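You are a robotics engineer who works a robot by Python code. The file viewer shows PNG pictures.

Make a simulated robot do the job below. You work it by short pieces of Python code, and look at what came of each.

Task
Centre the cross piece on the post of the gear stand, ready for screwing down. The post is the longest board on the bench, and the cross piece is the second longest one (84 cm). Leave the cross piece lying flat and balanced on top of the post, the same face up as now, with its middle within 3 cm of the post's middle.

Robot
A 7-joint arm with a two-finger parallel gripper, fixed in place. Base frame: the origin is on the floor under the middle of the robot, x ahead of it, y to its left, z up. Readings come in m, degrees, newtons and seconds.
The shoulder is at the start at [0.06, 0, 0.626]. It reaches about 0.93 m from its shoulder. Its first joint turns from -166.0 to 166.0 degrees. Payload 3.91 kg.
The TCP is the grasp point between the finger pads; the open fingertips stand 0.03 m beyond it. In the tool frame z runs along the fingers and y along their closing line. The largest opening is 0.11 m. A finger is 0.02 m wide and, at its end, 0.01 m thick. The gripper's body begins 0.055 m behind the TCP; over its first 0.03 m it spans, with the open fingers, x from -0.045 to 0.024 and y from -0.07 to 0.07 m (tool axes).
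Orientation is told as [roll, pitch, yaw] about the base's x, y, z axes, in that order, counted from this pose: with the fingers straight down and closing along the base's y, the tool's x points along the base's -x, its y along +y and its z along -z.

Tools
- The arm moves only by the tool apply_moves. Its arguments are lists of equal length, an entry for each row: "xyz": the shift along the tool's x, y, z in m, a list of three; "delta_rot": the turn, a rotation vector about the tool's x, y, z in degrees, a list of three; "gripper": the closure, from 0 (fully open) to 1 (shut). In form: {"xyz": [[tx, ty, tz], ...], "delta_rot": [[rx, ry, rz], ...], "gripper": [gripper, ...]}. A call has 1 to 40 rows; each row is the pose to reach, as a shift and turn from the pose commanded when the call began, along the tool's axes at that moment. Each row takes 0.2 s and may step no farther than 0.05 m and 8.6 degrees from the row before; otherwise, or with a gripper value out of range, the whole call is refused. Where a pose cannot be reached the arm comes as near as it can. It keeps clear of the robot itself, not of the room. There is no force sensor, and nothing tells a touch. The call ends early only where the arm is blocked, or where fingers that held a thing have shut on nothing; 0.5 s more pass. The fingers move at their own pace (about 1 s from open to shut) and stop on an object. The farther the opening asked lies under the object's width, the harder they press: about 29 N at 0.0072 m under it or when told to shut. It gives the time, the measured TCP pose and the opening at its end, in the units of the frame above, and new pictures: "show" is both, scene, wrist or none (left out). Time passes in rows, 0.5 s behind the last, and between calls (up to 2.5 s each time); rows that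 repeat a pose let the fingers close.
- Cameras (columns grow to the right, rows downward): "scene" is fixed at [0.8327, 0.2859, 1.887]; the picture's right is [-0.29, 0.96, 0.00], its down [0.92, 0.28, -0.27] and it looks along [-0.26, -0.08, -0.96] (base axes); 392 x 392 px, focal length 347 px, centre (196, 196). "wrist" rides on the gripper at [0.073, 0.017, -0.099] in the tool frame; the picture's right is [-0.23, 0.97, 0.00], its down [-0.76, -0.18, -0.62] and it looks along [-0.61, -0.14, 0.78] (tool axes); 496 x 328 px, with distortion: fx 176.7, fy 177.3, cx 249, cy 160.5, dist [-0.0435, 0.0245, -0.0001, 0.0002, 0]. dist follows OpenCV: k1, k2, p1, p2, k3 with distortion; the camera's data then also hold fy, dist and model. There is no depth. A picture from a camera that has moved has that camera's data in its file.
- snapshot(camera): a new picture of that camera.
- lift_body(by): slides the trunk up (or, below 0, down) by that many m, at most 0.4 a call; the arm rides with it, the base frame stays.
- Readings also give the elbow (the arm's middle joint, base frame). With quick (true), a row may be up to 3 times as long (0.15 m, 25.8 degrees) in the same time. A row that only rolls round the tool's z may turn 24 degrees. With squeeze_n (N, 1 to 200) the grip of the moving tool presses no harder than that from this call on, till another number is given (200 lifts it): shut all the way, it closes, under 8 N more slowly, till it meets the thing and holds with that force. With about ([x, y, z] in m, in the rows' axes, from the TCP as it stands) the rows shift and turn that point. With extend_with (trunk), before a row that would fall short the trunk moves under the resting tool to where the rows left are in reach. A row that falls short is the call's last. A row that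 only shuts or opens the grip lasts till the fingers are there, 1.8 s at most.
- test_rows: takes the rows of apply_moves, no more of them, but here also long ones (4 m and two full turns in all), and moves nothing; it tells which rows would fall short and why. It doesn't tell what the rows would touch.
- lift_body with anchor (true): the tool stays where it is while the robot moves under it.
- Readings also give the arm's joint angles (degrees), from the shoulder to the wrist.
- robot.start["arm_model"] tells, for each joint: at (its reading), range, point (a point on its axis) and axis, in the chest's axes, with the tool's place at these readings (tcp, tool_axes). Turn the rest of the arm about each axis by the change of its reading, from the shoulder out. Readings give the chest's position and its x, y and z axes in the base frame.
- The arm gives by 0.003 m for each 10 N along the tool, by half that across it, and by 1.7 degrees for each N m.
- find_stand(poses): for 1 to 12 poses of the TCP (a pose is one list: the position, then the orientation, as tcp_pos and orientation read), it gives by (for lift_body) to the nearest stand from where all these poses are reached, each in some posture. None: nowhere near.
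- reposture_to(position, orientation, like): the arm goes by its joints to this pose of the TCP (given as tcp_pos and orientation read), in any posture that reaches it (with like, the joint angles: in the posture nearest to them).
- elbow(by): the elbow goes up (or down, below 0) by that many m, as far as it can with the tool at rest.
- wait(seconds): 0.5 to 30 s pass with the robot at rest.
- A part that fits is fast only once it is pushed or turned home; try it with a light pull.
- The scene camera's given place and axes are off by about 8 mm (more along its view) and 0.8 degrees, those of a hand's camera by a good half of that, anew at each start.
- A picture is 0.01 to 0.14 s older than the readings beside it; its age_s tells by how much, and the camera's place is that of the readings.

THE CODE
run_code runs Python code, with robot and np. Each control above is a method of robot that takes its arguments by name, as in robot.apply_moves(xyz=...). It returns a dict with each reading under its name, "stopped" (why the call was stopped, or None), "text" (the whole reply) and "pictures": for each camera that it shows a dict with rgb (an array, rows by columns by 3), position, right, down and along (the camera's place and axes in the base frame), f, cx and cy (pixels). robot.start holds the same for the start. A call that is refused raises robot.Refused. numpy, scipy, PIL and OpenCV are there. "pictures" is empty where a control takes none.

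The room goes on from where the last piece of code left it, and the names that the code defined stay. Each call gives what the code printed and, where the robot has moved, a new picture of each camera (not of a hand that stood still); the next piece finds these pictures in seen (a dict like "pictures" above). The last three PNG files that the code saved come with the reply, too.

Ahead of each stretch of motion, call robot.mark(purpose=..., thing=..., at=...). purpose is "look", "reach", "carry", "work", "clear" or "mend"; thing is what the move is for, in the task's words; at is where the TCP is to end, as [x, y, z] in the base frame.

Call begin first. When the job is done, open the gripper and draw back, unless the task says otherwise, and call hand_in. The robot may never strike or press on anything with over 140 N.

Request:
begin()

```text
The code runs in /workdir/runs/start0.
time_s: 0.0
tcp_pos: [0.123, 0.3112, 0.9772]
orientation: [0.0, 0.0, -0.1]
opening: 0.1101
joint angles: [-125.4, -4.3, -42.0, 67.9, -3.2, 115.2, 82.1]
elbow: [0.0815, 0.0145, 1.002]
trunk travel left (down, up): [-0.181, 0.009]
chest position: [0.0005, 0.0015, 0.6259]
chest axes: [[1.0, 0.0, 0.0001], [0.0, 1.0, -0.0023], [-0.0001, 0.0023, 1.0]]
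at 0 s; pictures: scene, wrist
```

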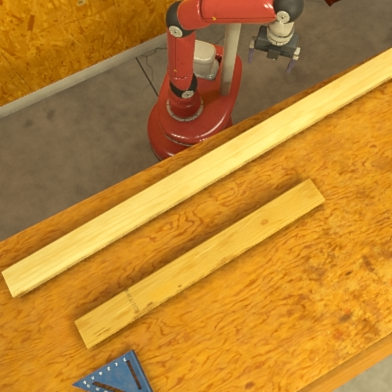

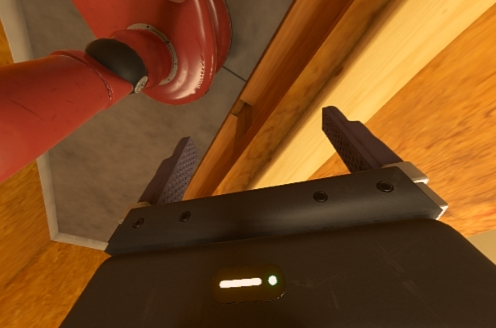

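```python
from PIL import Image
import cv2
s=robot.start
for k,v in s.items():
    if k!='pictures': print(k, v)
for n,p in s['pictures'].items():
    print(n,{k:v for k,v in p.items() if k!='rgb'})
    Image.fromarray(p['rgb']).resize((p['rgb'].shape[1]*3,p['rgb'].shape[0]*3),Image.LANCZOS).save(n+'0.png')
```

```text
stopped None
text time_s: 0.0
tcp_pos: [0.123, 0.3112, 0.9772]
orientation: [0.0, 0.0, -0.1]
opening: 0.1101
joint angles: [-125.4, -4.3, -42.0, 67.9, -3.2, 115.2, 82.1]
elbow: [0.0815, 0.0145, 1.002]
trunk travel left (down, up): [-0.181, 0.009]
chest position: [0.0005, 0.0015, 0.6259]
chest axes: [[1.0, 0.0, 0.0001], [0.0, 1.0, -0.0023], [-0.0001, 0.0023, 1.0]]
time_s 0.0
tcp_pos [0.123, 0.3112, 0.9772]
orientation [0.0, 0.0, -0.1]
opening 0.1101
joint angles [-125.4, -4.3, -42.0, 67.9, -3.2, 115.2, 82.1]
elbow [0.0815, 0.0145, 1.002]
trunk travel left (down, up) [-0.181, 0.009]
chest position [0.0005, 0.0015, 0.6259]
chest axes [[1.0, 0.0, 0.0001], [0.0, 1.0, -0.0023], [-0.0001, 0.0023, 1.0]]
arm_model {'at': [-125.36, -4.28, -41.99, 67.9, -3.17, 115.18, 82.09], 'range': [[-164.0, 164.0], [-84.0, 118.0], [-147.0, 147.0], [2.0, 147.0], [-164.0, 164.0], [-115.0, 115.0], [-172.0, 172.0]], 'point': [[0.06, -0.0011, -0.1673], [0.06, -0.0014, 0.0002], [0.0649, -0.0085, 0.1122], [0.0807, 0.0126, 0.3757], [0.0943, 0.0952, 0.4574], [0.1235, 0.3055, 0.5582], [0.1235, 0.3057, 0.4882]], 'axis': [[-0.0001, 0.0023, -1.0], [-0.8156, -0.5787, -0.0013], [0.0432, -0.0632, 0.9971], [-0.9922, 0.1138, 0.0503], [0.1244, 0.8949, 0.4287], [-0.9905, 0.1376, 0.0002], [0.0003, 0.0036, -1.0]], 'slides': [False, False, False, False, False, False, False], 'tcp': [0.1236, 0.3062, 0.3532], 'tool_axes': [[-1.0, -0.0001, -0.0003], [-0.0001, 1.0, 0.0036], [0.0003, 0.0036, -1.0]]}
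scene {'position': array([0.8327, 0.2859, 1.887 ]), 'right': array([-0.2897,  0.9571,  0.    ]), 'down': array([ 0.9203,  0.2786, -0.2746]), 'along': array([-0.2628, -0.0795, -0.9616]), 'f': 347.3, 'cx': 196.0, 'cy': 196.0, 'age_s': 0.027}
wrist {'position': array([0.0511, 0.3286, 1.076 ]), 'right': array([ 2.267e-01,  9.740e-01, -8.000e-04]), 'down': array([ 0.7615, -0.1767,  0.6236]), 'along': array([ 0.6072, -0.142 , -0.7818]), 'f': 176.7, 'cx': 249.0, 'cy': 160.5, 'fy': 177.3, 'dist': array([-0.0435,  0.0245, -0.0001,  0.0002,  0.    ]), 'model': 'radial', 'age_s': 0.03}
at 0 s; pictures: scene0.png, wrist0.png
```

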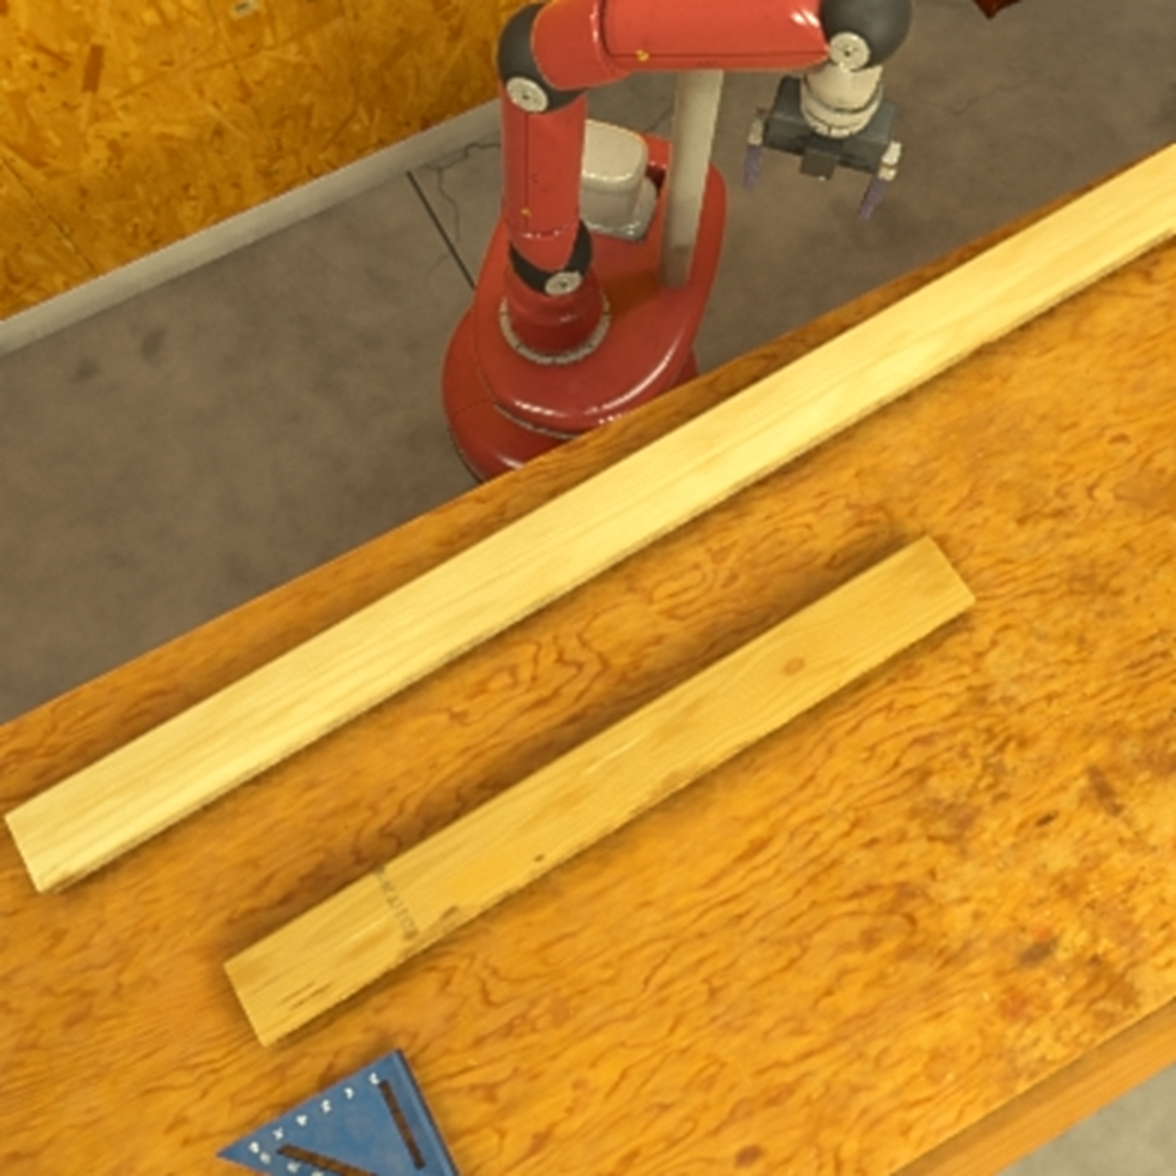

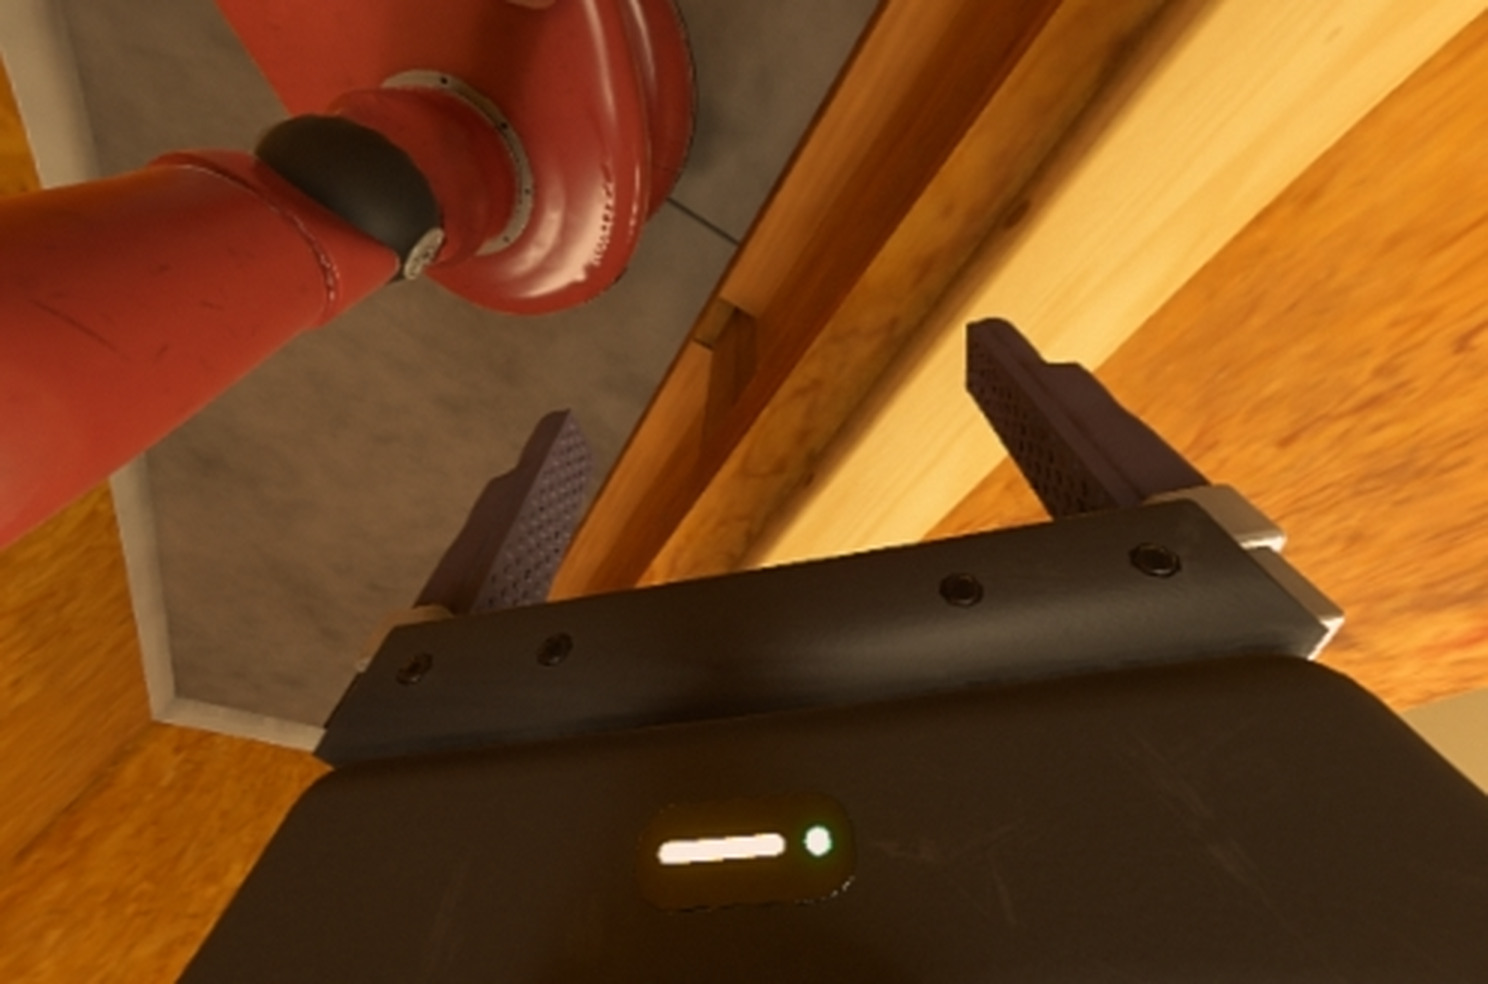

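```python
S=s['pictures']['scene']; W0=s['pictures']['wrist']
def ray(p,u,v):
    if 'dist' in p:
        K=np.array([[p['f'],0,p['cx']],[0,p['fy'],p['cy']],[0,0,1]])
        x,y=cv2.undistortPointsIter(np.array([[[u,v]]],float),K,np.array(p['dist']),None,None,(3,100,1e-9))[0,0]
    else:
        x=(u-p['cx'])/p['f']; y=(v-p['cy'])/p['f']
    return np.array(p['along'])+x*np.array(p['right'])+y*np.array(p['down'])
def hit(p,u,v,z):
    r=ray(p,u,v); o=np.array(p['position']); return o+r*(z-o[2])/r[2]
def proj(p,P):
    d=np.array(P)-np.array(p['position'])
    x=d@p['right']/(d@p['along']); y=d@p['down']/(d@p['along'])
    if 'dist' in p:
        k1,k2,p1,p2,k3=p['dist']; r2=x*x+y*y; f=1+k1*r2+k2*r2*r2+k3*r2**3
        x,y=x*f+2*p1*x*y+p2*(r2+2*x*x), y*f+p1*(r2+2*y*y)+2*p2*x*y
        return np.array([p['cx']+p['f']*x,p['cy']+p['fy']*y])
    return np.array([p['cx']+p['f']*x,p['cy']+p['f']*y])
cc=np.array([(224,966),(266,1046),(975,598),(929,537)])/3
pp=np.array([(5,817),(42,892),(1176,232),(1176,143)])/3
for z in [0.7,0.75,0.8,0.85,0.9]:
    C=np.array([hit(S,*c,z) for c in cc]); P=np.array([hit(S,*c,z) for c in pp])
    print(z,[round(np.linalg.norm(C[i]-C[(i+1)%4]),4) for i in range(4)],C.mean(0).round(3), P.round(3).tolist())
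def crop(p,box,k,name):
    im=Image.fromarray(p['rgb']).crop(box); im.resize((im.width*k,im.height*k),Image.BICUBIC).save(name)
crop(S,(0,255,120,360),9,'a.png'); crop(S,(280,160,340,220),16,'b.png'); crop(S,(240,0,392,110),8,'c.png')
```

```text
0.7 [np.float64(0.0948), np.float64(0.9344), np.float64(0.0896), np.float64(0.9363)] [0.707 0.284 0.7  ] [[0.951, -0.357, 0.7], [1.012, -0.284, 0.7], [-0.181, 0.786, 0.7], [-0.319, 0.766, 0.7]]
0.75 [np.float64(0.0908), np.float64(0.895), np.float64(0.0859), np.float64(0.8969)] [0.712 0.284 0.75 ] [[0.946, -0.33, 0.75], [1.005, -0.26, 0.75], [-0.138, 0.765, 0.75], [-0.271, 0.746, 0.75]]
0.8 [np.float64(0.0868), np.float64(0.8557), np.float64(0.0821), np.float64(0.8574)] [0.718 0.284 0.8  ] [[0.941, -0.303, 0.8], [0.997, -0.236, 0.8], [-0.095, 0.744, 0.8], [-0.222, 0.726, 0.8]]
0.85 [np.float64(0.0828), np.float64(0.8163), np.float64(0.0783), np.float64(0.818)] [0.723 0.284 0.85 ] [[0.936, -0.276, 0.85], [0.99, -0.212, 0.85], [-0.052, 0.723, 0.85], [-0.174, 0.706, 0.85]]
0.9 [np.float64(0.0788), np.float64(0.777), np.float64(0.0745), np.float64(0.7786)] [0.728 0.284 0.9  ] [[0.931, -0.249, 0.9], [0.982, -0.188, 0.9], [-0.01, 0.702, 0.9], [-0.125, 0.685, 0.9]]
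at 0 s; pictures: a.png, b.png, c.png
```

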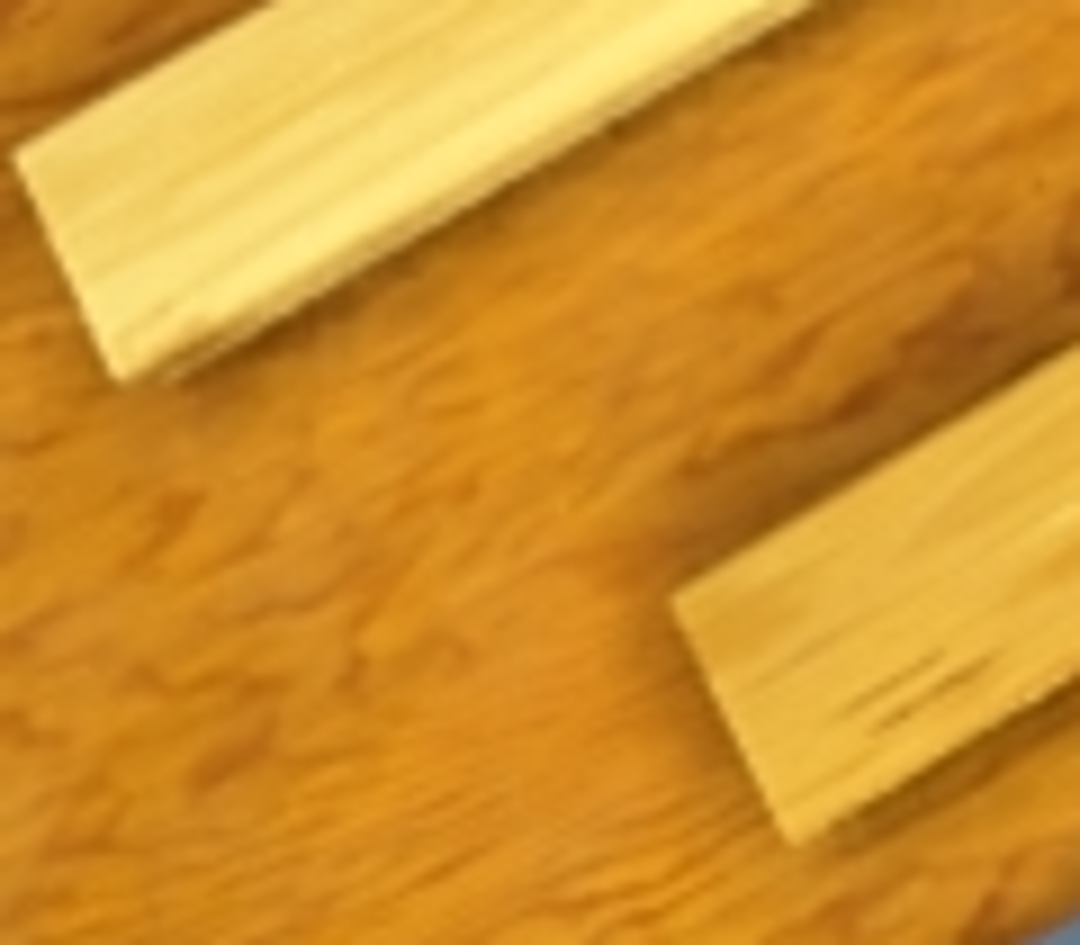

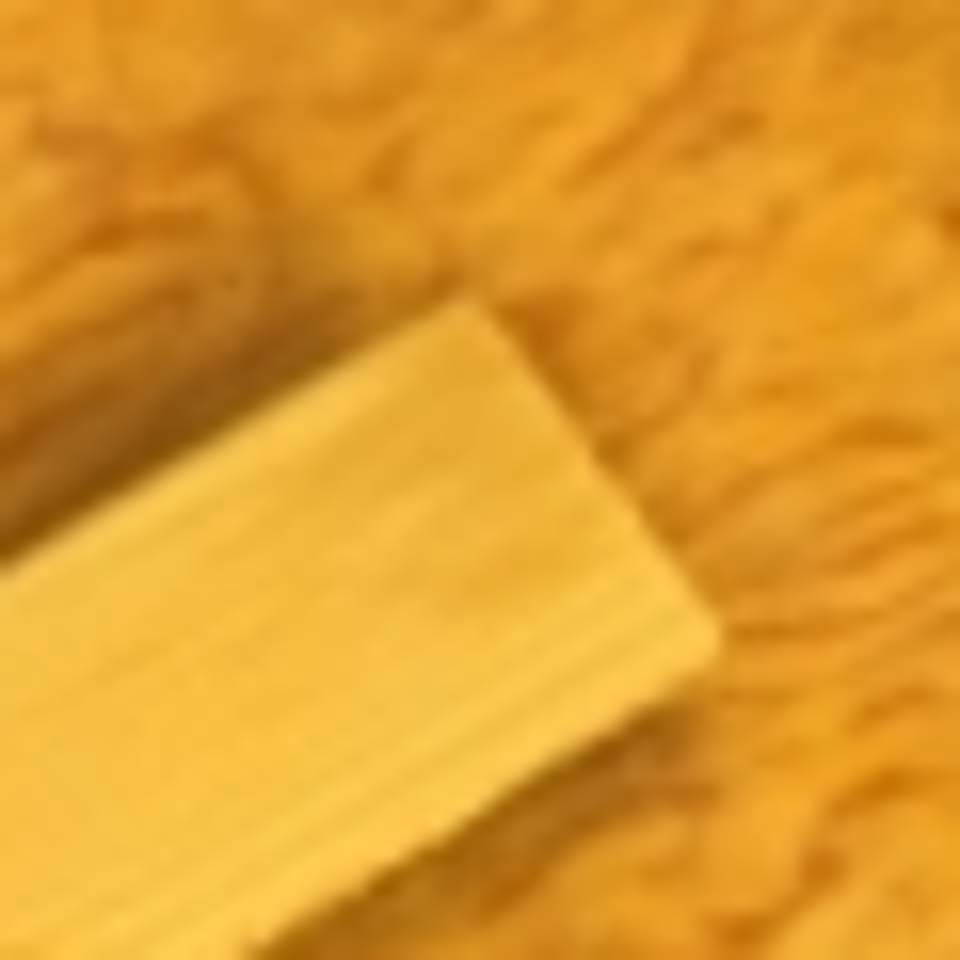

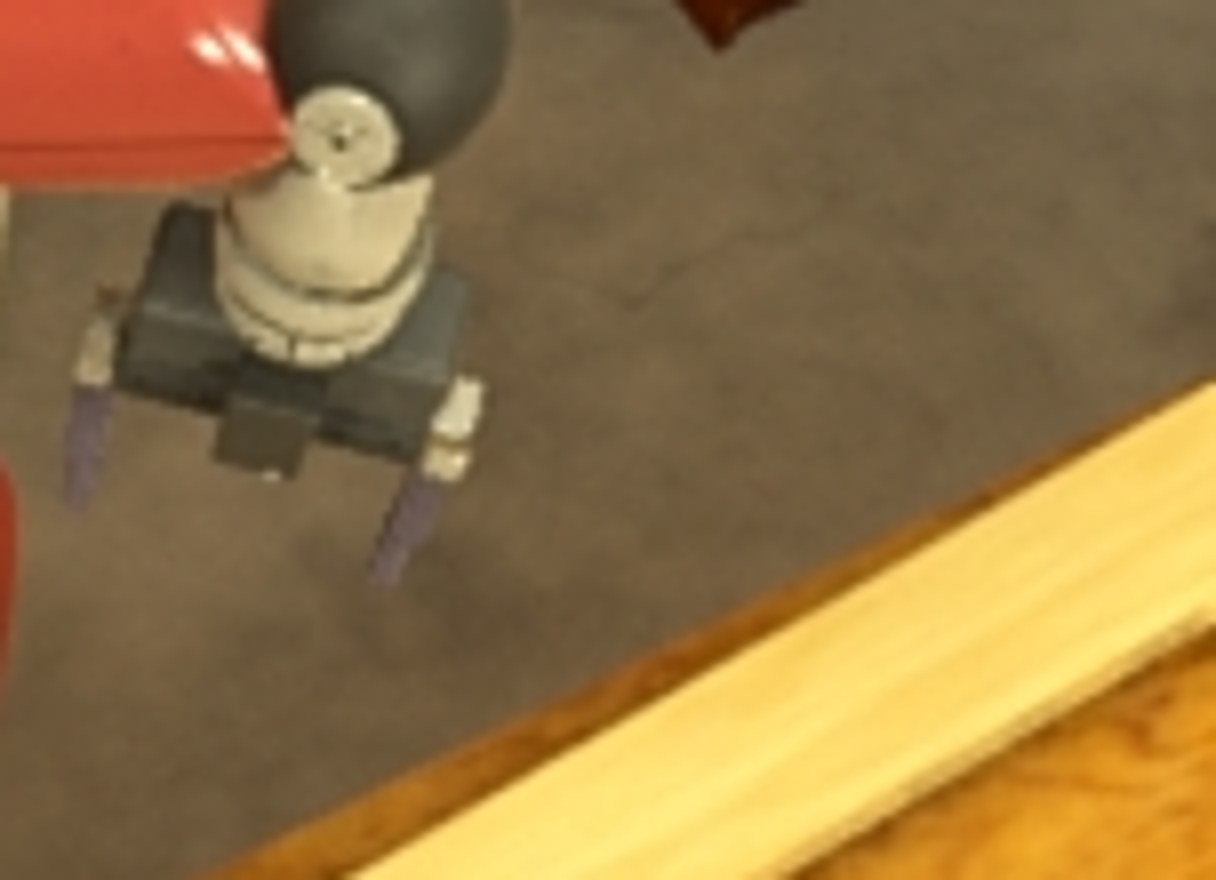

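```python
from scipy.ndimage import map_coordinates, gaussian_filter
def edge_pts(p,A,B,n=40,w=3,ch=None,sign=0):
    im=p['rgb'].astype(float); g=im[...,1]+im[...,2] if ch is None else im[...,ch]
    g=gaussian_filter(g,0.6)
    A=np.array(A,float);B=np.array(B,float); d=(B-A)/np.linalg.norm(B-A); nn=np.array([-d[1],d[0]])
    out=[]
    for t in np.linspace(0.04,0.96,n):
        c=A+t*(B-A); o=np.arange(-w,w+.01,0.1)
        pr=np.mean([map_coordinates(g,[(c+k*d)[1]+o*nn[1]-.5,(c+k*d)[0]+o*nn[0]-.5],order=3,mode='nearest') for k in (-1,0,1)],0)
        gr=np.gradient(pr); i=np.argmax(np.abs(gr) if sign==0 else sign*gr)
        out.append(c+o[i]*nn)
    return np.array(out)
def fitline(P):
    P=np.array(P); m=np.ones(len(P),bool)
    for _ in range(4):
        c=P[m].mean(0); d=np.linalg.svd(P[m]-c)[2][0]; r=(P-c)@np.array([-d[1],d[0]])
        m=np.abs(r)<=max(2.5*np.median(np.abs(r))*1.48,1e-9)
    return c,d,r[m].std()
def isect(l1,l2):
    t=np.linalg.solve(np.array([l1[1],-l2[1]]).T,l2[0]-l1[0]); return l1[0]+t[0]*l1[1]
L=[fitline(edge_pts(S,cc[i],cc[(i+1)%4],n=30,w=2,sign=-1)) for i in range(4)]
cc2=np.array([isect(L[i-1],L[i]) for i in range(4)]); print(cc2,[l[2] for l in L])
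Lp=[fitline(edge_pts(S,pp[i],pp[(i+1)%4],n=30,w=2,sign=-1)) for i in (0,1,3)]
print(Lp); pc=[isect(Lp[0],Lp[2]),isect(Lp[0],Lp[1])]; print(pc)
wfar=np.vstack([edge_pts(W0,(495,4),(368,122),n=15,w=4,ch=2),edge_pts(W0,(333,154),(310,177),n=4,w=4,ch=2)])
wnear=edge_pts(W0,(407,1),(251,188),n=20,w=5)
for z in [0.76,0.78,0.8,0.82,0.84]:
    C=np.array([hit(S,*c,z) for c in cc2])
    ln=fitline([hit(S,*(Lp[2][0]+t*Lp[2][1]),z)[:2] for t in (-150,0,150)]); 
    a=ln[1]*np.sign(ln[1][1]); n=np.array([a[1],-a[0]]); sh=np.array([0.06,0])
    f=lambda p,pts:np.round([(hit(p,*q,z)[:2]-sh)@n for q in pts],3)
    print(z,'sides',[round(float(np.linalg.norm(C[i]-C[(i+1)%4])),4) for i in range(4)],C.mean(0).round(3),'ang',np.degrees(np.arctan2(a[1],a[0])).round(1),np.degrees(np.arctan2(*(C[2]+C[3]-C[0]-C[1])[[1,0]])).round(1))
    print('  near S',f(S,[Lp[2][0]]),'W',f(W0,wnear[::3])); print('  far S',f(S,[Lp[1][0]+t*Lp[1][1] for t in (-150,0,150)]),'W',f(W0,wfar[::3]))
print(robot.find_stand(poses=[[0.72,0.284,0.815,0,0,-41]]))
crop(W0,(220,0,496,200),5,'a.png')
```

```text
[[ 74.16483654 321.4882697 ]
 [ 87.84654064 349.62920426]
 [326.04553864 200.72326878]
 [309.45499672 177.83217841]] [np.float64(0.056820358817795166), np.float64(0.08925397342685157), np.float64(0.0460710893540543), np.float64(0.06857437871577322)]
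[(array([  7.17866504, 285.15630303]), array([0.41285139, 0.9107984 ]), np.float64(0.05168958927586014)), (array([199.39535011, 191.12693646]), array([ 0.86215685, -0.50664145]), np.float64(0.13233975833032424)), (array([196.66871398, 159.71399219]), array([-0.86729788,  0.4977895 ]), np.float64(0.05803220596889727))]
[array([  1.1775065 , 271.91704615]), array([ 13.9529196 , 300.10110005])]
0.76 sides [0.0932, 0.8905, 0.0946, 0.8916] [0.714 0.284 0.76 ] ang 138.4 138.2
  near S [0.342] W [0.417 0.416 0.416 0.416 0.416 0.416 0.413]
  far S [0.443 0.444 0.445] W [0.517 0.517 0.517 0.517 0.517 0.518 0.517]
0.78 sides [0.0915, 0.8747, 0.0929, 0.8757] [0.716 0.284 0.78 ] ang 138.4 138.2
  near S [0.349] W [0.405 0.405 0.405 0.405 0.405 0.405 0.402]
  far S [0.448 0.449 0.45 ] W [0.499 0.499 0.499 0.5   0.5   0.5   0.5  ]
0.8 sides [0.0899, 0.8589, 0.0912, 0.8599] [0.718 0.284 0.8  ] ang 138.4 138.2
  near S [0.356] W [0.394 0.394 0.393 0.394 0.394 0.394 0.391]
  far S [0.453 0.454 0.455] W [0.482 0.482 0.482 0.482 0.482 0.482 0.482]
0.82 sides [0.0882, 0.8431, 0.0896, 0.8441] [0.72  0.284 0.82 ] ang 138.4 138.2
  near S [0.362] W [0.383 0.383 0.382 0.383 0.383 0.382 0.38 ]
  far S [0.458 0.459 0.46 ] W [0.464 0.464 0.464 0.465 0.465 0.465 0.465]
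0.84 sides [0.0866, 0.8273, 0.0879, 0.8283] [0.722 0.284 0.84 ] ang 138.4 138.2
  near S [0.369] W [0.372 0.371 0.371 0.371 0.371 0.371 0.369]
  far S [0.463 0.464 0.465] W [0.447 0.447 0.447 0.447 0.447 0.447 0.447]
{'stopped': None, 'text': 'by: None', 'by': None, 'pictures': {}}
at 0 s; pictures: scene, wrist, a.png
```

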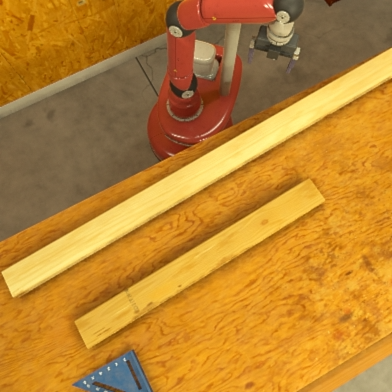

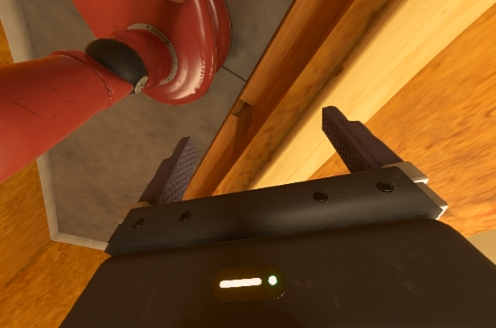

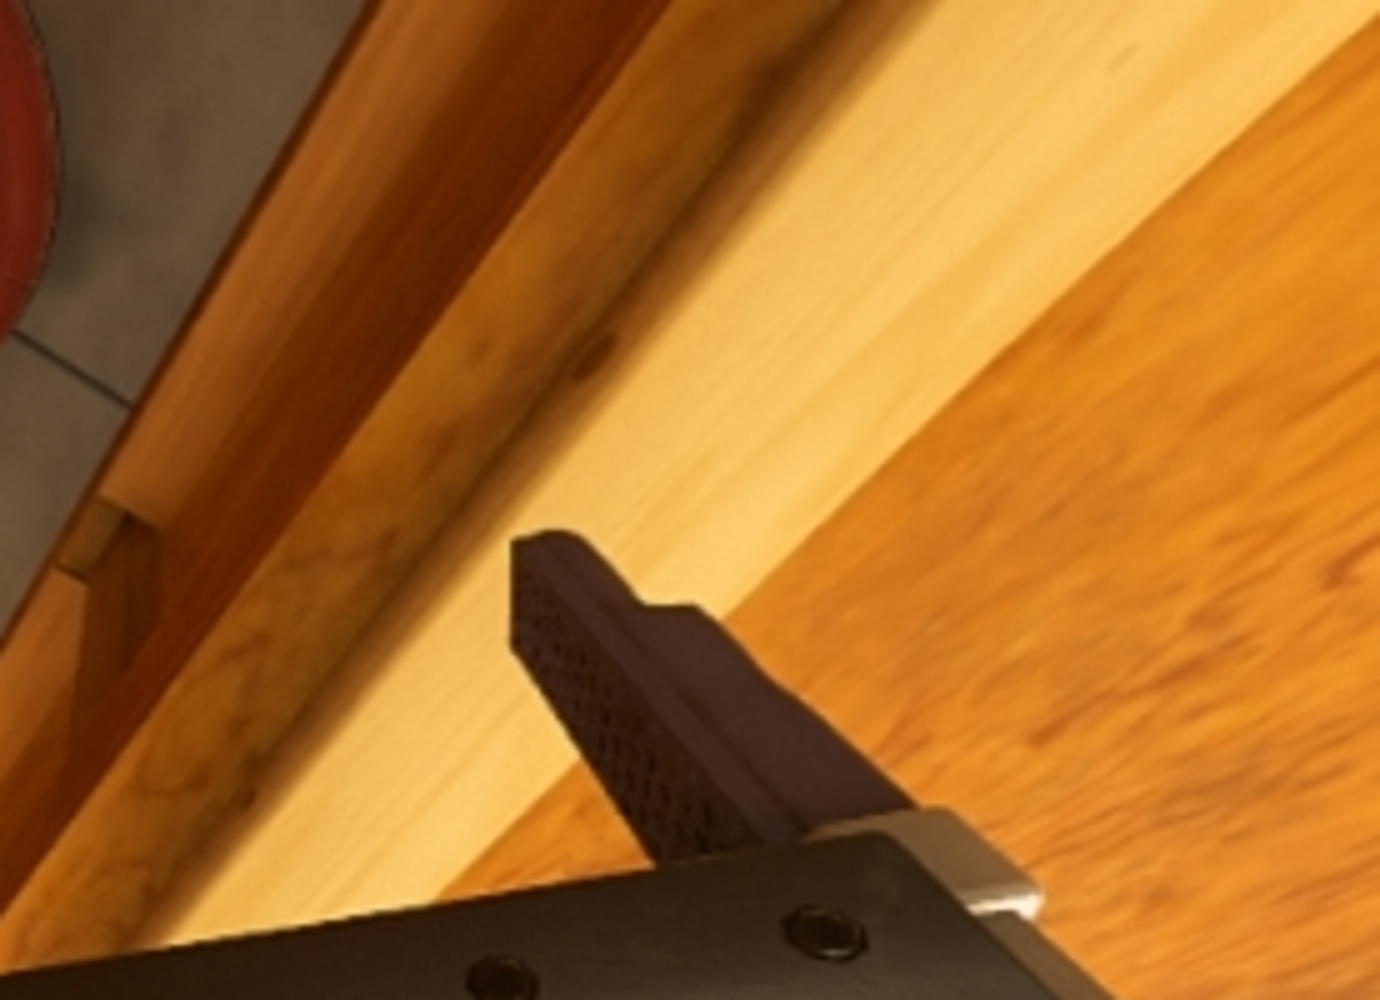

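```python
from scipy.spatial.transform import Rotation as Rot, Slerp
from scipy.optimize import least_squares
np.set_printoptions(suppress=True,precision=4,linewidth=160)
AM=s['arm_model']; q0=np.array(AM['at']); PT=np.array(AM['point']); AX=np.array(AM['axis']); AX/=np.linalg.norm(AX,axis=1)[:,None]; RG=np.array(AM['range'])
R0=np.diag([-1.,1,-1]); sh=np.array([0.06,0,0])
ang=np.radians(138.3); ea=np.array([np.cos(ang),np.sin(ang),0]); en=np.array([ea[1],-ea[0],0]); ez=np.array([0,0,1.])
def W(a,n,z): return sh+a*ea+n*en+z*ez
def AN(P): P=np.array(P)-sh; return np.stack([P@ea,P@en,P@ez],-1)
def rv(ax,deg): return Rot.from_rotvec(np.array(ax)*np.radians(deg)).as_matrix()
def o2R(o): return Rot.from_euler('xyz',o,degrees=True).as_matrix()@R0
def R2o(R): return Rot.from_matrix(R@R0).as_euler('xyz',degrees=True)
def fk(q,cz=0.6259):
    R=np.eye(3); t=np.zeros(3); pts=[]; axs=[]
    for i in range(7):
        pts.append(R@PT[i]+t); axs.append(R@AX[i]); Ri=rv(AX[i],q[i]-q0[i]); t=t+R@(PT[i]-Ri@PT[i]); R=R@Ri
    Cx=np.array(s['chest axes']).T; c=np.array([0.0005,0.0015,cz])
    return Cx@(R@np.array(AM['tcp'])+t)+c, Cx@R@np.array(AM['tool_axes']).T, np.array(pts)@Cx.T+c, np.array(axs)@Cx.T
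def ik(P,R,qi,cz=0.6259,w=1e-5):
    def f(q):
        p,r,_,_=fk(q,cz); return np.r_[p-P,0.3*Rot.from_matrix(r@R.T).as_rotvec(),w*(q-qi)]
    r=least_squares(f,np.clip(qi,RG[:,0]+.01,RG[:,1]-.01),bounds=(RG[:,0],RG[:,1])); return r.x,np.linalg.norm(r.fun[:6])
print(fk(q0)[0])
for e in (2,5,10,15,20,25,30,40):
    q=q0.copy(); q[3]=e; p=fk(q)[2]; print(e,np.linalg.norm(p[5]-p[1]).round(4))
def graspR(phi,th=0,psi=0):
    R=o2R([0,0,138.3]); R=rv(np.cross(ez,ea),phi)@R; R=rv(ez,psi)@R; return rv(np.cross(ez,-en),th)@R
def rows(P0,Ra,poses,g):
    return dict(xyz=[(Ra.T@(p-P0)).tolist() for p,r in poses],delta_rot=[Rot.from_matrix(Ra.T@r).as_rotvec(degrees=True).tolist() for p,r in poses],gripper=list(g) if np.ndim(g) else [g]*len(poses))
cur=s
def here(): return np.array(cur['tcp_pos']),o2R(cur['orientation'])
print(AN(here()[0]),AN([0.72,0.284,0.825]))
for ph,th,ps in [(40,0,0),(40,8,8),(40,10,10),(40,12,12),(35,12,12),(45,8,8)]:
  for a in (-0.295,-0.2,-0.13):
    R=graspR(ph,th,ps); P=W(a,0.652,0.83); wr=P-0.205*R[:,2]
    print(ph,th,ps,a,np.linalg.norm(wr-[0.06,0,0.635]).round(4),robot.find_stand(poses=[list(P)+list(R2o(R))])['by'])
print(robot.test_rows(**rows(*here(),[(W(0.08,0.33,0.96),o2R([0,0,95])),(W(-0.15,0.6,0.9),graspR(40,10,10))],0)))
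```

```text
[0.1241 0.3085 0.9784]
2 0.7213
5 0.7227
10 0.724
15 0.7238
20 0.7224
25 0.7195
30 0.7153
40 0.7027
[0.16   0.2743 0.9772] [-0.3039  0.6511  0.825 ]
40 0 0 -0.295 0.7587 None
40 0 0 -0.2 0.7441 None
40 0 0 -0.13 0.741 None
40 8 8 -0.295 0.723 None
40 8 8 -0.2 0.7074 None
40 8 8 -0.13 0.704 None
40 10 10 -0.295 0.7137 None
40 10 10 -0.2 0.6979 None
40 10 10 -0.13 0.6944 None
40 12 12 -0.295 0.7045 None
40 12 12 -0.2 0.6883 None
40 12 12 -0.13 0.6846 None
35 12 12 -0.295 0.7139 None
35 12 12 -0.2 0.6961 None
35 12 12 -0.13 0.691 None
45 8 8 -0.295 0.7142 None
45 8 8 -0.2 0.7002 None
45 8 8 -0.13 0.698 None
{'stopped': None, 'text': 'every row is in reach', 'every row is in reach': '', 'pictures': {}}
at 0 s; pictures: scene, wrist
```

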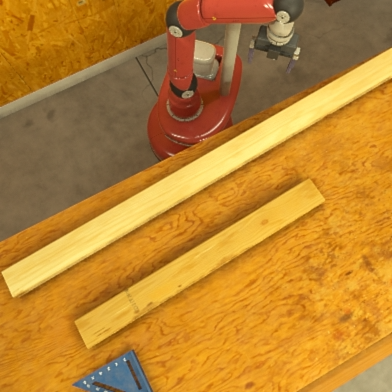

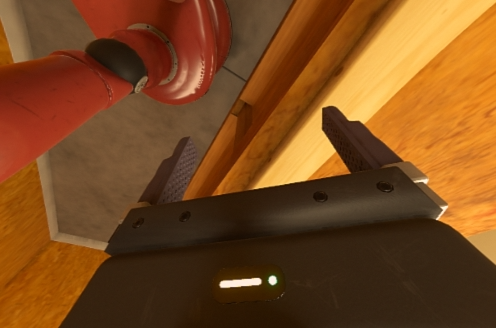

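```python
look=(W(0.08,0.33,0.96),o2R([0,0,95]))
print(robot.find_stand(poses=[list(look[0])+[0,0,95]]))
print(robot.find_stand(poses=[list(W(-0.15,0.6,0.9))+list(R2o(graspR(40,10,10)))]))
ql,e=ik(*look,q0); print(ql,e)
for ph,th,ps in [(40,5,5),(40,8,8),(40,10,10),(40,12,12),(45,10,10)]:
  for a in (-0.295,-0.2,-0.13):
    R=graspR(ph,th,ps); P=W(a,0.652,0.83); wr=P-0.205*R[:,2]
    q,e=ik(P,R,np.array([-100,40,-42,30,0,60,-100.]))
    print(ph,th,ps,a,np.linalg.norm(wr-[0.06,0,0.626]).round(4),q.round(0),round(e,4),robot.test_rows(**rows(*here(),[look,(W(a,0.58,0.88),R),(P,R)],0))['text'])
```

```text
{'stopped': None, 'text': 'by: 0.0', 'by': 0.0, 'pictures': {}}
{'stopped': None, 'text': 'by: None', 'by': None, 'pictures': {}}
[-119.209    -1.4888  -55.2841   68.9806   -1.3113  111.8696  -31.554 ] 5.676711741897119e-06
40 5 5 -0.295 0.7409 [ -39.   57.  -49.   12.   10.   89. -121.] 0.0136 would fall short: row 3 (row 3: the arm is stretched; short by 0.042 m and 0.0 degrees; no clear posture reaches the last pose from here; it does with the tool turned by [17.0, -15.0, 19.0] degrees about the base axes; with extend_with the robot looks for a place from which the rows are in reach)
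40 5 5 -0.2 0.7259 [ -47.   56.  -44.   12.    2.   96. -114.] 0.0012 would fall short: row 3 (row 3: the arm is stretched; short by 0.007 m and 0.0 degrees; no clear posture reaches the last pose from here; it does with the tool turned by [17.0, -15.0, 19.0] degrees about the base axes; with extend_with the robot looks for a place from which the rows are in reach)
40 5 5 -0.13 0.7226 [ -56.   53.  -46.   20.   -1.   95. -110.] 0.0 every row is in reach
40 8 8 -0.295 0.7273 [ -38.   56.  -43.   12.    6.   87. -121.] 0.0023 would fall short: row 3 (row 3: the arm is stretched; short by 0.008 m and 0.0 degrees; no clear posture reaches the last pose from here; it does with the tool turned by [17.0, -15.0, 20.0] degrees about the base axes; with extend_with the robot looks for a place from which the rows are in reach)
40 8 8 -0.2 0.7119 [ -55.   48.  -46.   33.    0.   81. -115.] 0.0 every row is in reach
40 8 8 -0.13 0.7085 [ -63.   47.  -48.   36.   -2.   83. -110.] 0.0 every row is in reach
40 10 10 -0.295 0.7181 [ -43.   50.  -43.   27.    4.   77. -122.] 0.0 every row is in reach
40 10 10 -0.2 0.7024 [ -58.   45.  -47.   40.    0.   75. -115.] 0.0 every row is in reach
40 10 10 -0.13 0.6989 [ -66.   45.  -49.   43.   -2.   77. -110.] 0.0 every row is in reach
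40 12 12 -0.295 0.7089 [ -46.   47.  -44.   36.    4.   70. -123.] 0.0 every row is in reach
40 12 12 -0.2 0.6928 [ -60.   43.  -48.   46.   -0.   69. -116.] 0.0 every row is in reach
40 12 12 -0.13 0.6892 [ -69.   42.  -50.   48.   -3.   72. -110.] 0.0 every row is in reach
45 10 10 -0.295 0.7091 [ -48.   48.  -47.   36.    0.   70. -120.] 0.0 every row is in reach
45 10 10 -0.2 0.6949 [ -62.   45.  -50.   45.   -4.   70. -113.] 0.0 every row is in reach
45 10 10 -0.13 0.6927 [ -70.   45.  -52.   46.   -6.   74. -108.] 0.0 every row is in reach
at 0 s; pictures: scene, wrist
```

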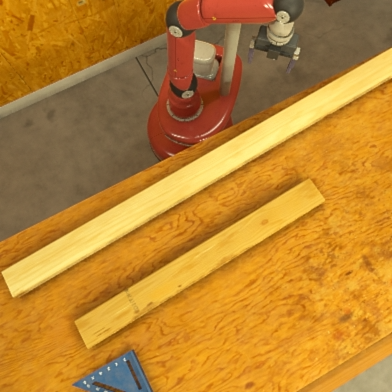

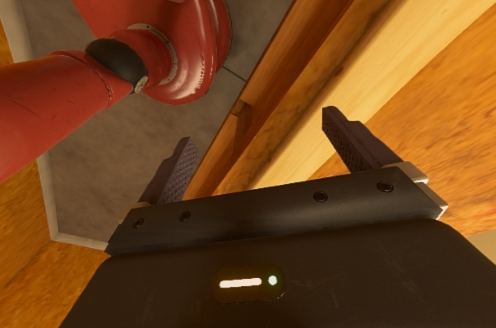

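```python
P_,R_=here()
camT=R_.T@(W0['position']-P_); camR=R_.T@np.array([W0['right'],W0['down'],W0['along']]).T
def wcam(P,R):
    d={k:v for k,v in W0.items() if k!='rgb'}; M=R@camR; d.update(position=P+R@camT,right=M[:,0],down=M[:,1],along=M[:,2]); return d
E0=np.mean([hit(S,*c,0.826) for c in pc],0); print('near end',E0,AN(E0))
for pos,o in [((0.09,0.33,0.96),[0,0,85]),((0.09,0.33,0.96),[0,0,95]),((0.09,0.36,0.99),[0,-12,85]),((0.09,0.38,1.0),[0,-20,80]),((0.09,0.38,1.0),[0,-20,90])]:
    P=W(*pos);R=o2R(o); c=wcam(P,R); q,e=ik(P,R,q0)
    print(pos,o,AN(c['position']),AN(sh+R[:,2]),q.round(0),round(e,4))
    print('   ',[proj(c,W(a,0.415,0.826)).round(0).tolist() for a in (0.3,0.65,0.8,1.0,1.6,100)], 'cross end',proj(c,W(0.116,0.652,0.826)).round(0))
```

```text
near end [ 0.9689 -0.2555  0.826 ] [-0.8486  0.4139  0.826 ]
(0.09, 0.33, 0.96) [0, 0, 85] [0.0609 0.262  1.0588] [ 0.  0. -1.] [-117.   -1.  -53.   69.   -1.  112.  -21.] 0.0
    [[333.0, 182.0], [450.0, 223.0], [492.0, 238.0], [548.0, 258.0], [737.0, 323.0], [3850.0, 1401.0]] cross end [205. 224.]
(0.09, 0.33, 0.96) [0, 0, 95] [0.0495 0.2681 1.0588] [ 0.  0. -1.] [-118.   -1.  -53.   69.   -1.  112.  -31.] 0.0
    [[314.0, 191.0], [405.0, 239.0], [432.0, 254.0], [464.0, 271.0], [541.0, 311.0], [1083.0, 597.0]] cross end [181. 218.]
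(0.09, 0.36, 0.99) [0, -12, 85] [0.0495 0.2768 1.0717] [ 0.1243  0.1667 -0.9781] [-111.    1.  -53.   63.    6.  106.  -24.] 0.0
    [[333.0, 135.0], [432.0, 172.0], [462.0, 183.0], [498.0, 195.0], [586.0, 222.0], [1227.0, 404.0]] cross end [208. 181.]
(0.09, 0.38, 1.0) [0, -20, 80] [0.0514 0.2847 1.0682] [ 0.1797  0.291  -0.9397] [-116.   -1.  -57.   63.    6.   98.  -19.] 0.0
    [[346.0, 99.0], [456.0, 132.0], [492.0, 141.0], [534.0, 151.0], [647.0, 172.0], [1503.0, 312.0]] cross end [217. 158.]
(0.09, 0.38, 1.0) [0, -20, 90] [0.0355 0.2928 1.0682] [ 0.2275  0.2554 -0.9397] [-110.    1.  -55.   62.   12.  100.  -31.] 0.0
    [[328.0, 113.0], [409.0, 153.0], [430.0, 164.0], [452.0, 174.0], [496.0, 194.0], [652.0, 255.0]] cross end [197. 155.]
at 0 s; pictures: none, as the robot has not moved
```

```python
def prof(N,k=3):
    v=np.minimum(np.minimum(np.arange(1,N+1),np.arange(N,0,-1)),k).astype(float); return np.cumsum(v)/v.sum()
cmd=here(); log=[s]
def line(A,B,vs=0.035,vr=7.5,k=3):
    d=np.linalg.norm(B[0]-A[0]); an=np.degrees(Rot.from_matrix(A[1].T@B[1]).magnitude())
    N=2
    while np.diff(np.r_[0,prof(N,k)]).max()*max(d/vs,an/vr)>1: N+=1
    sl=Slerp([0,1],Rot.from_matrix([A[1],B[1]]))
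    return [(A[0]+t*(B[0]-A[0]),sl(min(t,1)).as_matrix()) for t in prof(N,k)]
def go(poses,g,**kw):
    global cur,cmd
    cur=robot.apply_moves(**rows(*cmd,poses,g),show='both',**kw); cmd=poses[-1]; log.append(cur)
    print(cur['text']); print('stopped',cur['stopped'],'tcp',AN(cur['tcp_pos']),'cmd',AN(cmd[0]),R2o(cmd[1]),'elbow',AN(cur['elbow']))
    return cur
T=(W(0.07,0.38,0.99),o2R([0,-23,90]))
ps=line(cmd,T); print(len(ps),robot.test_rows(**rows(*cmd,ps,0))['text'])
robot.mark(purpose='look',thing="the post's far end, on the way to the cross piece",at=T[0].tolist())
r1=go(ps,0); W1=r1['pictures']['wrist']; crop(W1,(0,0,496,328),3,'a.png'); crop(r1['pictures']['scene'],(120,0,392,170),5,'b.png')
```

```text
15 every row is in reach
time_s: 4.1
tcp_pos: [0.2612, 0.3287, 0.9896]
orientation: [0.2, -23.1, 89.8]
opening: 0.1101
joint angles: [-139.3, -13.0, -67.3, 68.2, -4.3, 94.8, -20.8]
elbow: [0.1373, -0.0183, 0.9937]
joints allow a turn about the tool's z of: [200.0, -170.0]
trunk travel left (down, up): [-0.181, 0.009]
chest position: [0.001, 0.0013, 0.6255]
chest axes: [[1.0, 0.0, -0.0007], [0.0, 1.0, -0.0019], [0.0007, 0.0019, 1.0]]
stopped None tcp [0.0684 0.3793 0.9896] cmd [0.07 0.38 0.99] [  0. -23.  90.] elbow [-0.0699  0.0378  0.9937]
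at 4 s; pictures: scene, wrist, a.png, b.png
```

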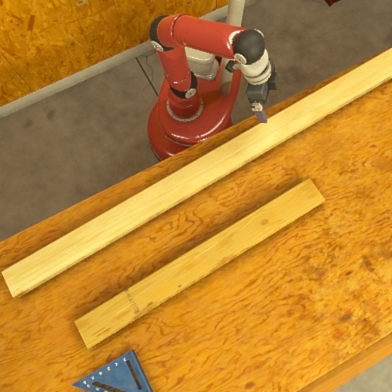

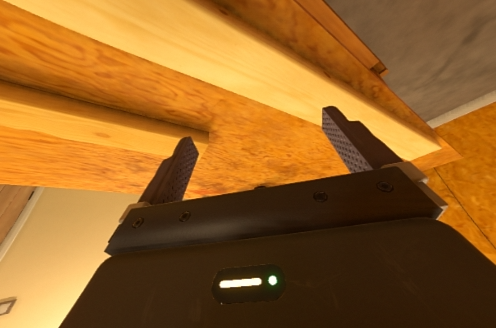

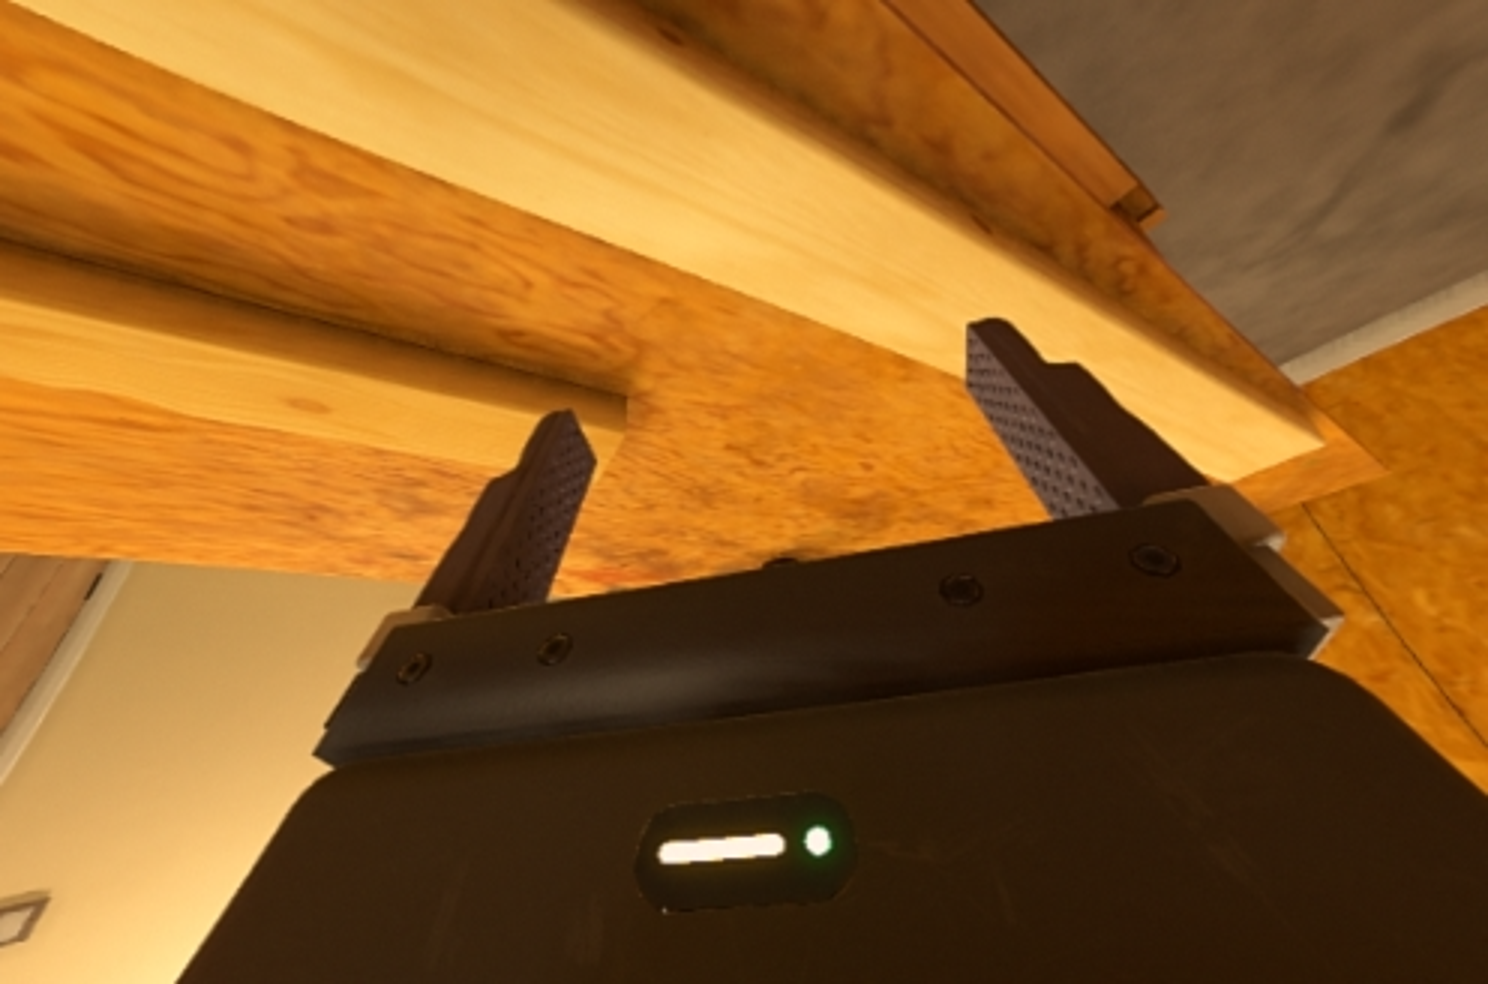

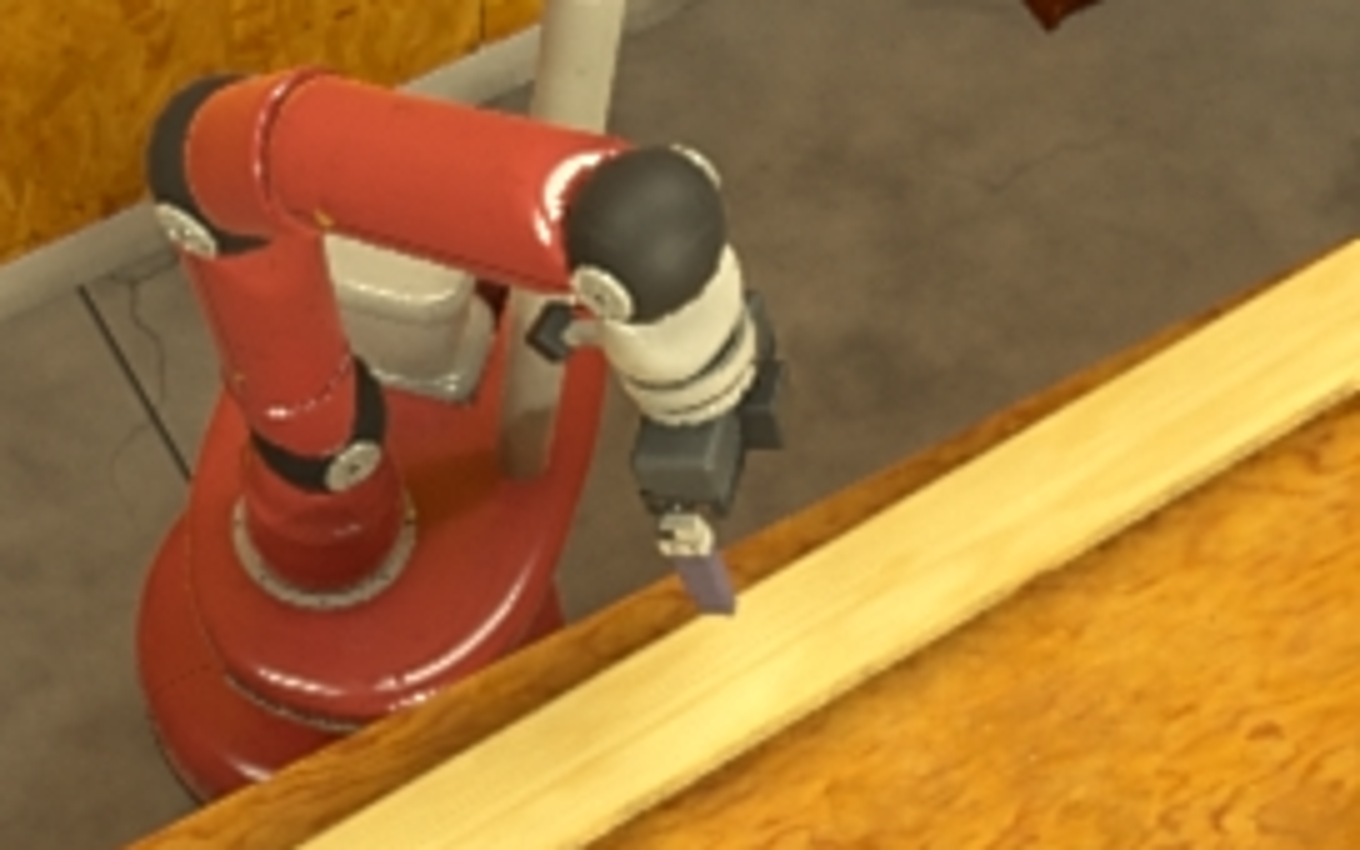

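```python
for uv in [(1326,443),(1235,481)]: print(AN(hit(W1,uv[0]/3,uv[1]/3,0.826)))
print('cross end',AN(hit(W1,625/3,432/3,0.826)),AN(hit(W1,627/3,396/3,0.788)),[AN(hit(S,*c,0.826)) for c in cc2])
print('knot',AN(hit(W1,308/3,404/3,0.826)),AN(hit(S,794/3,665/3,0.826)))
crop(W1,(380,105,480,185),12,'a.png'); crop(W1,(150,110,240,190),12,'b.png'); crop(W1,(305,95,385,175),12,'c.png')
```

```text
[0.7324 0.3732 0.826 ]
[0.7412 0.45   0.826 ]
cross end [0.1081 0.6031 0.826 ] [0.1108 0.6088 0.788 ] [array([-0.724 ,  0.6066,  0.826 ]), array([-0.724 ,  0.6943,  0.826 ]), array([0.1144, 0.6971, 0.826 ]), array([0.1153, 0.6081, 0.826 ])]
knot [-0.0836  0.6456  0.826 ] [-0.0897  0.6514  0.826 ]
at 4 s; pictures: a.png, b.png, c.png
```

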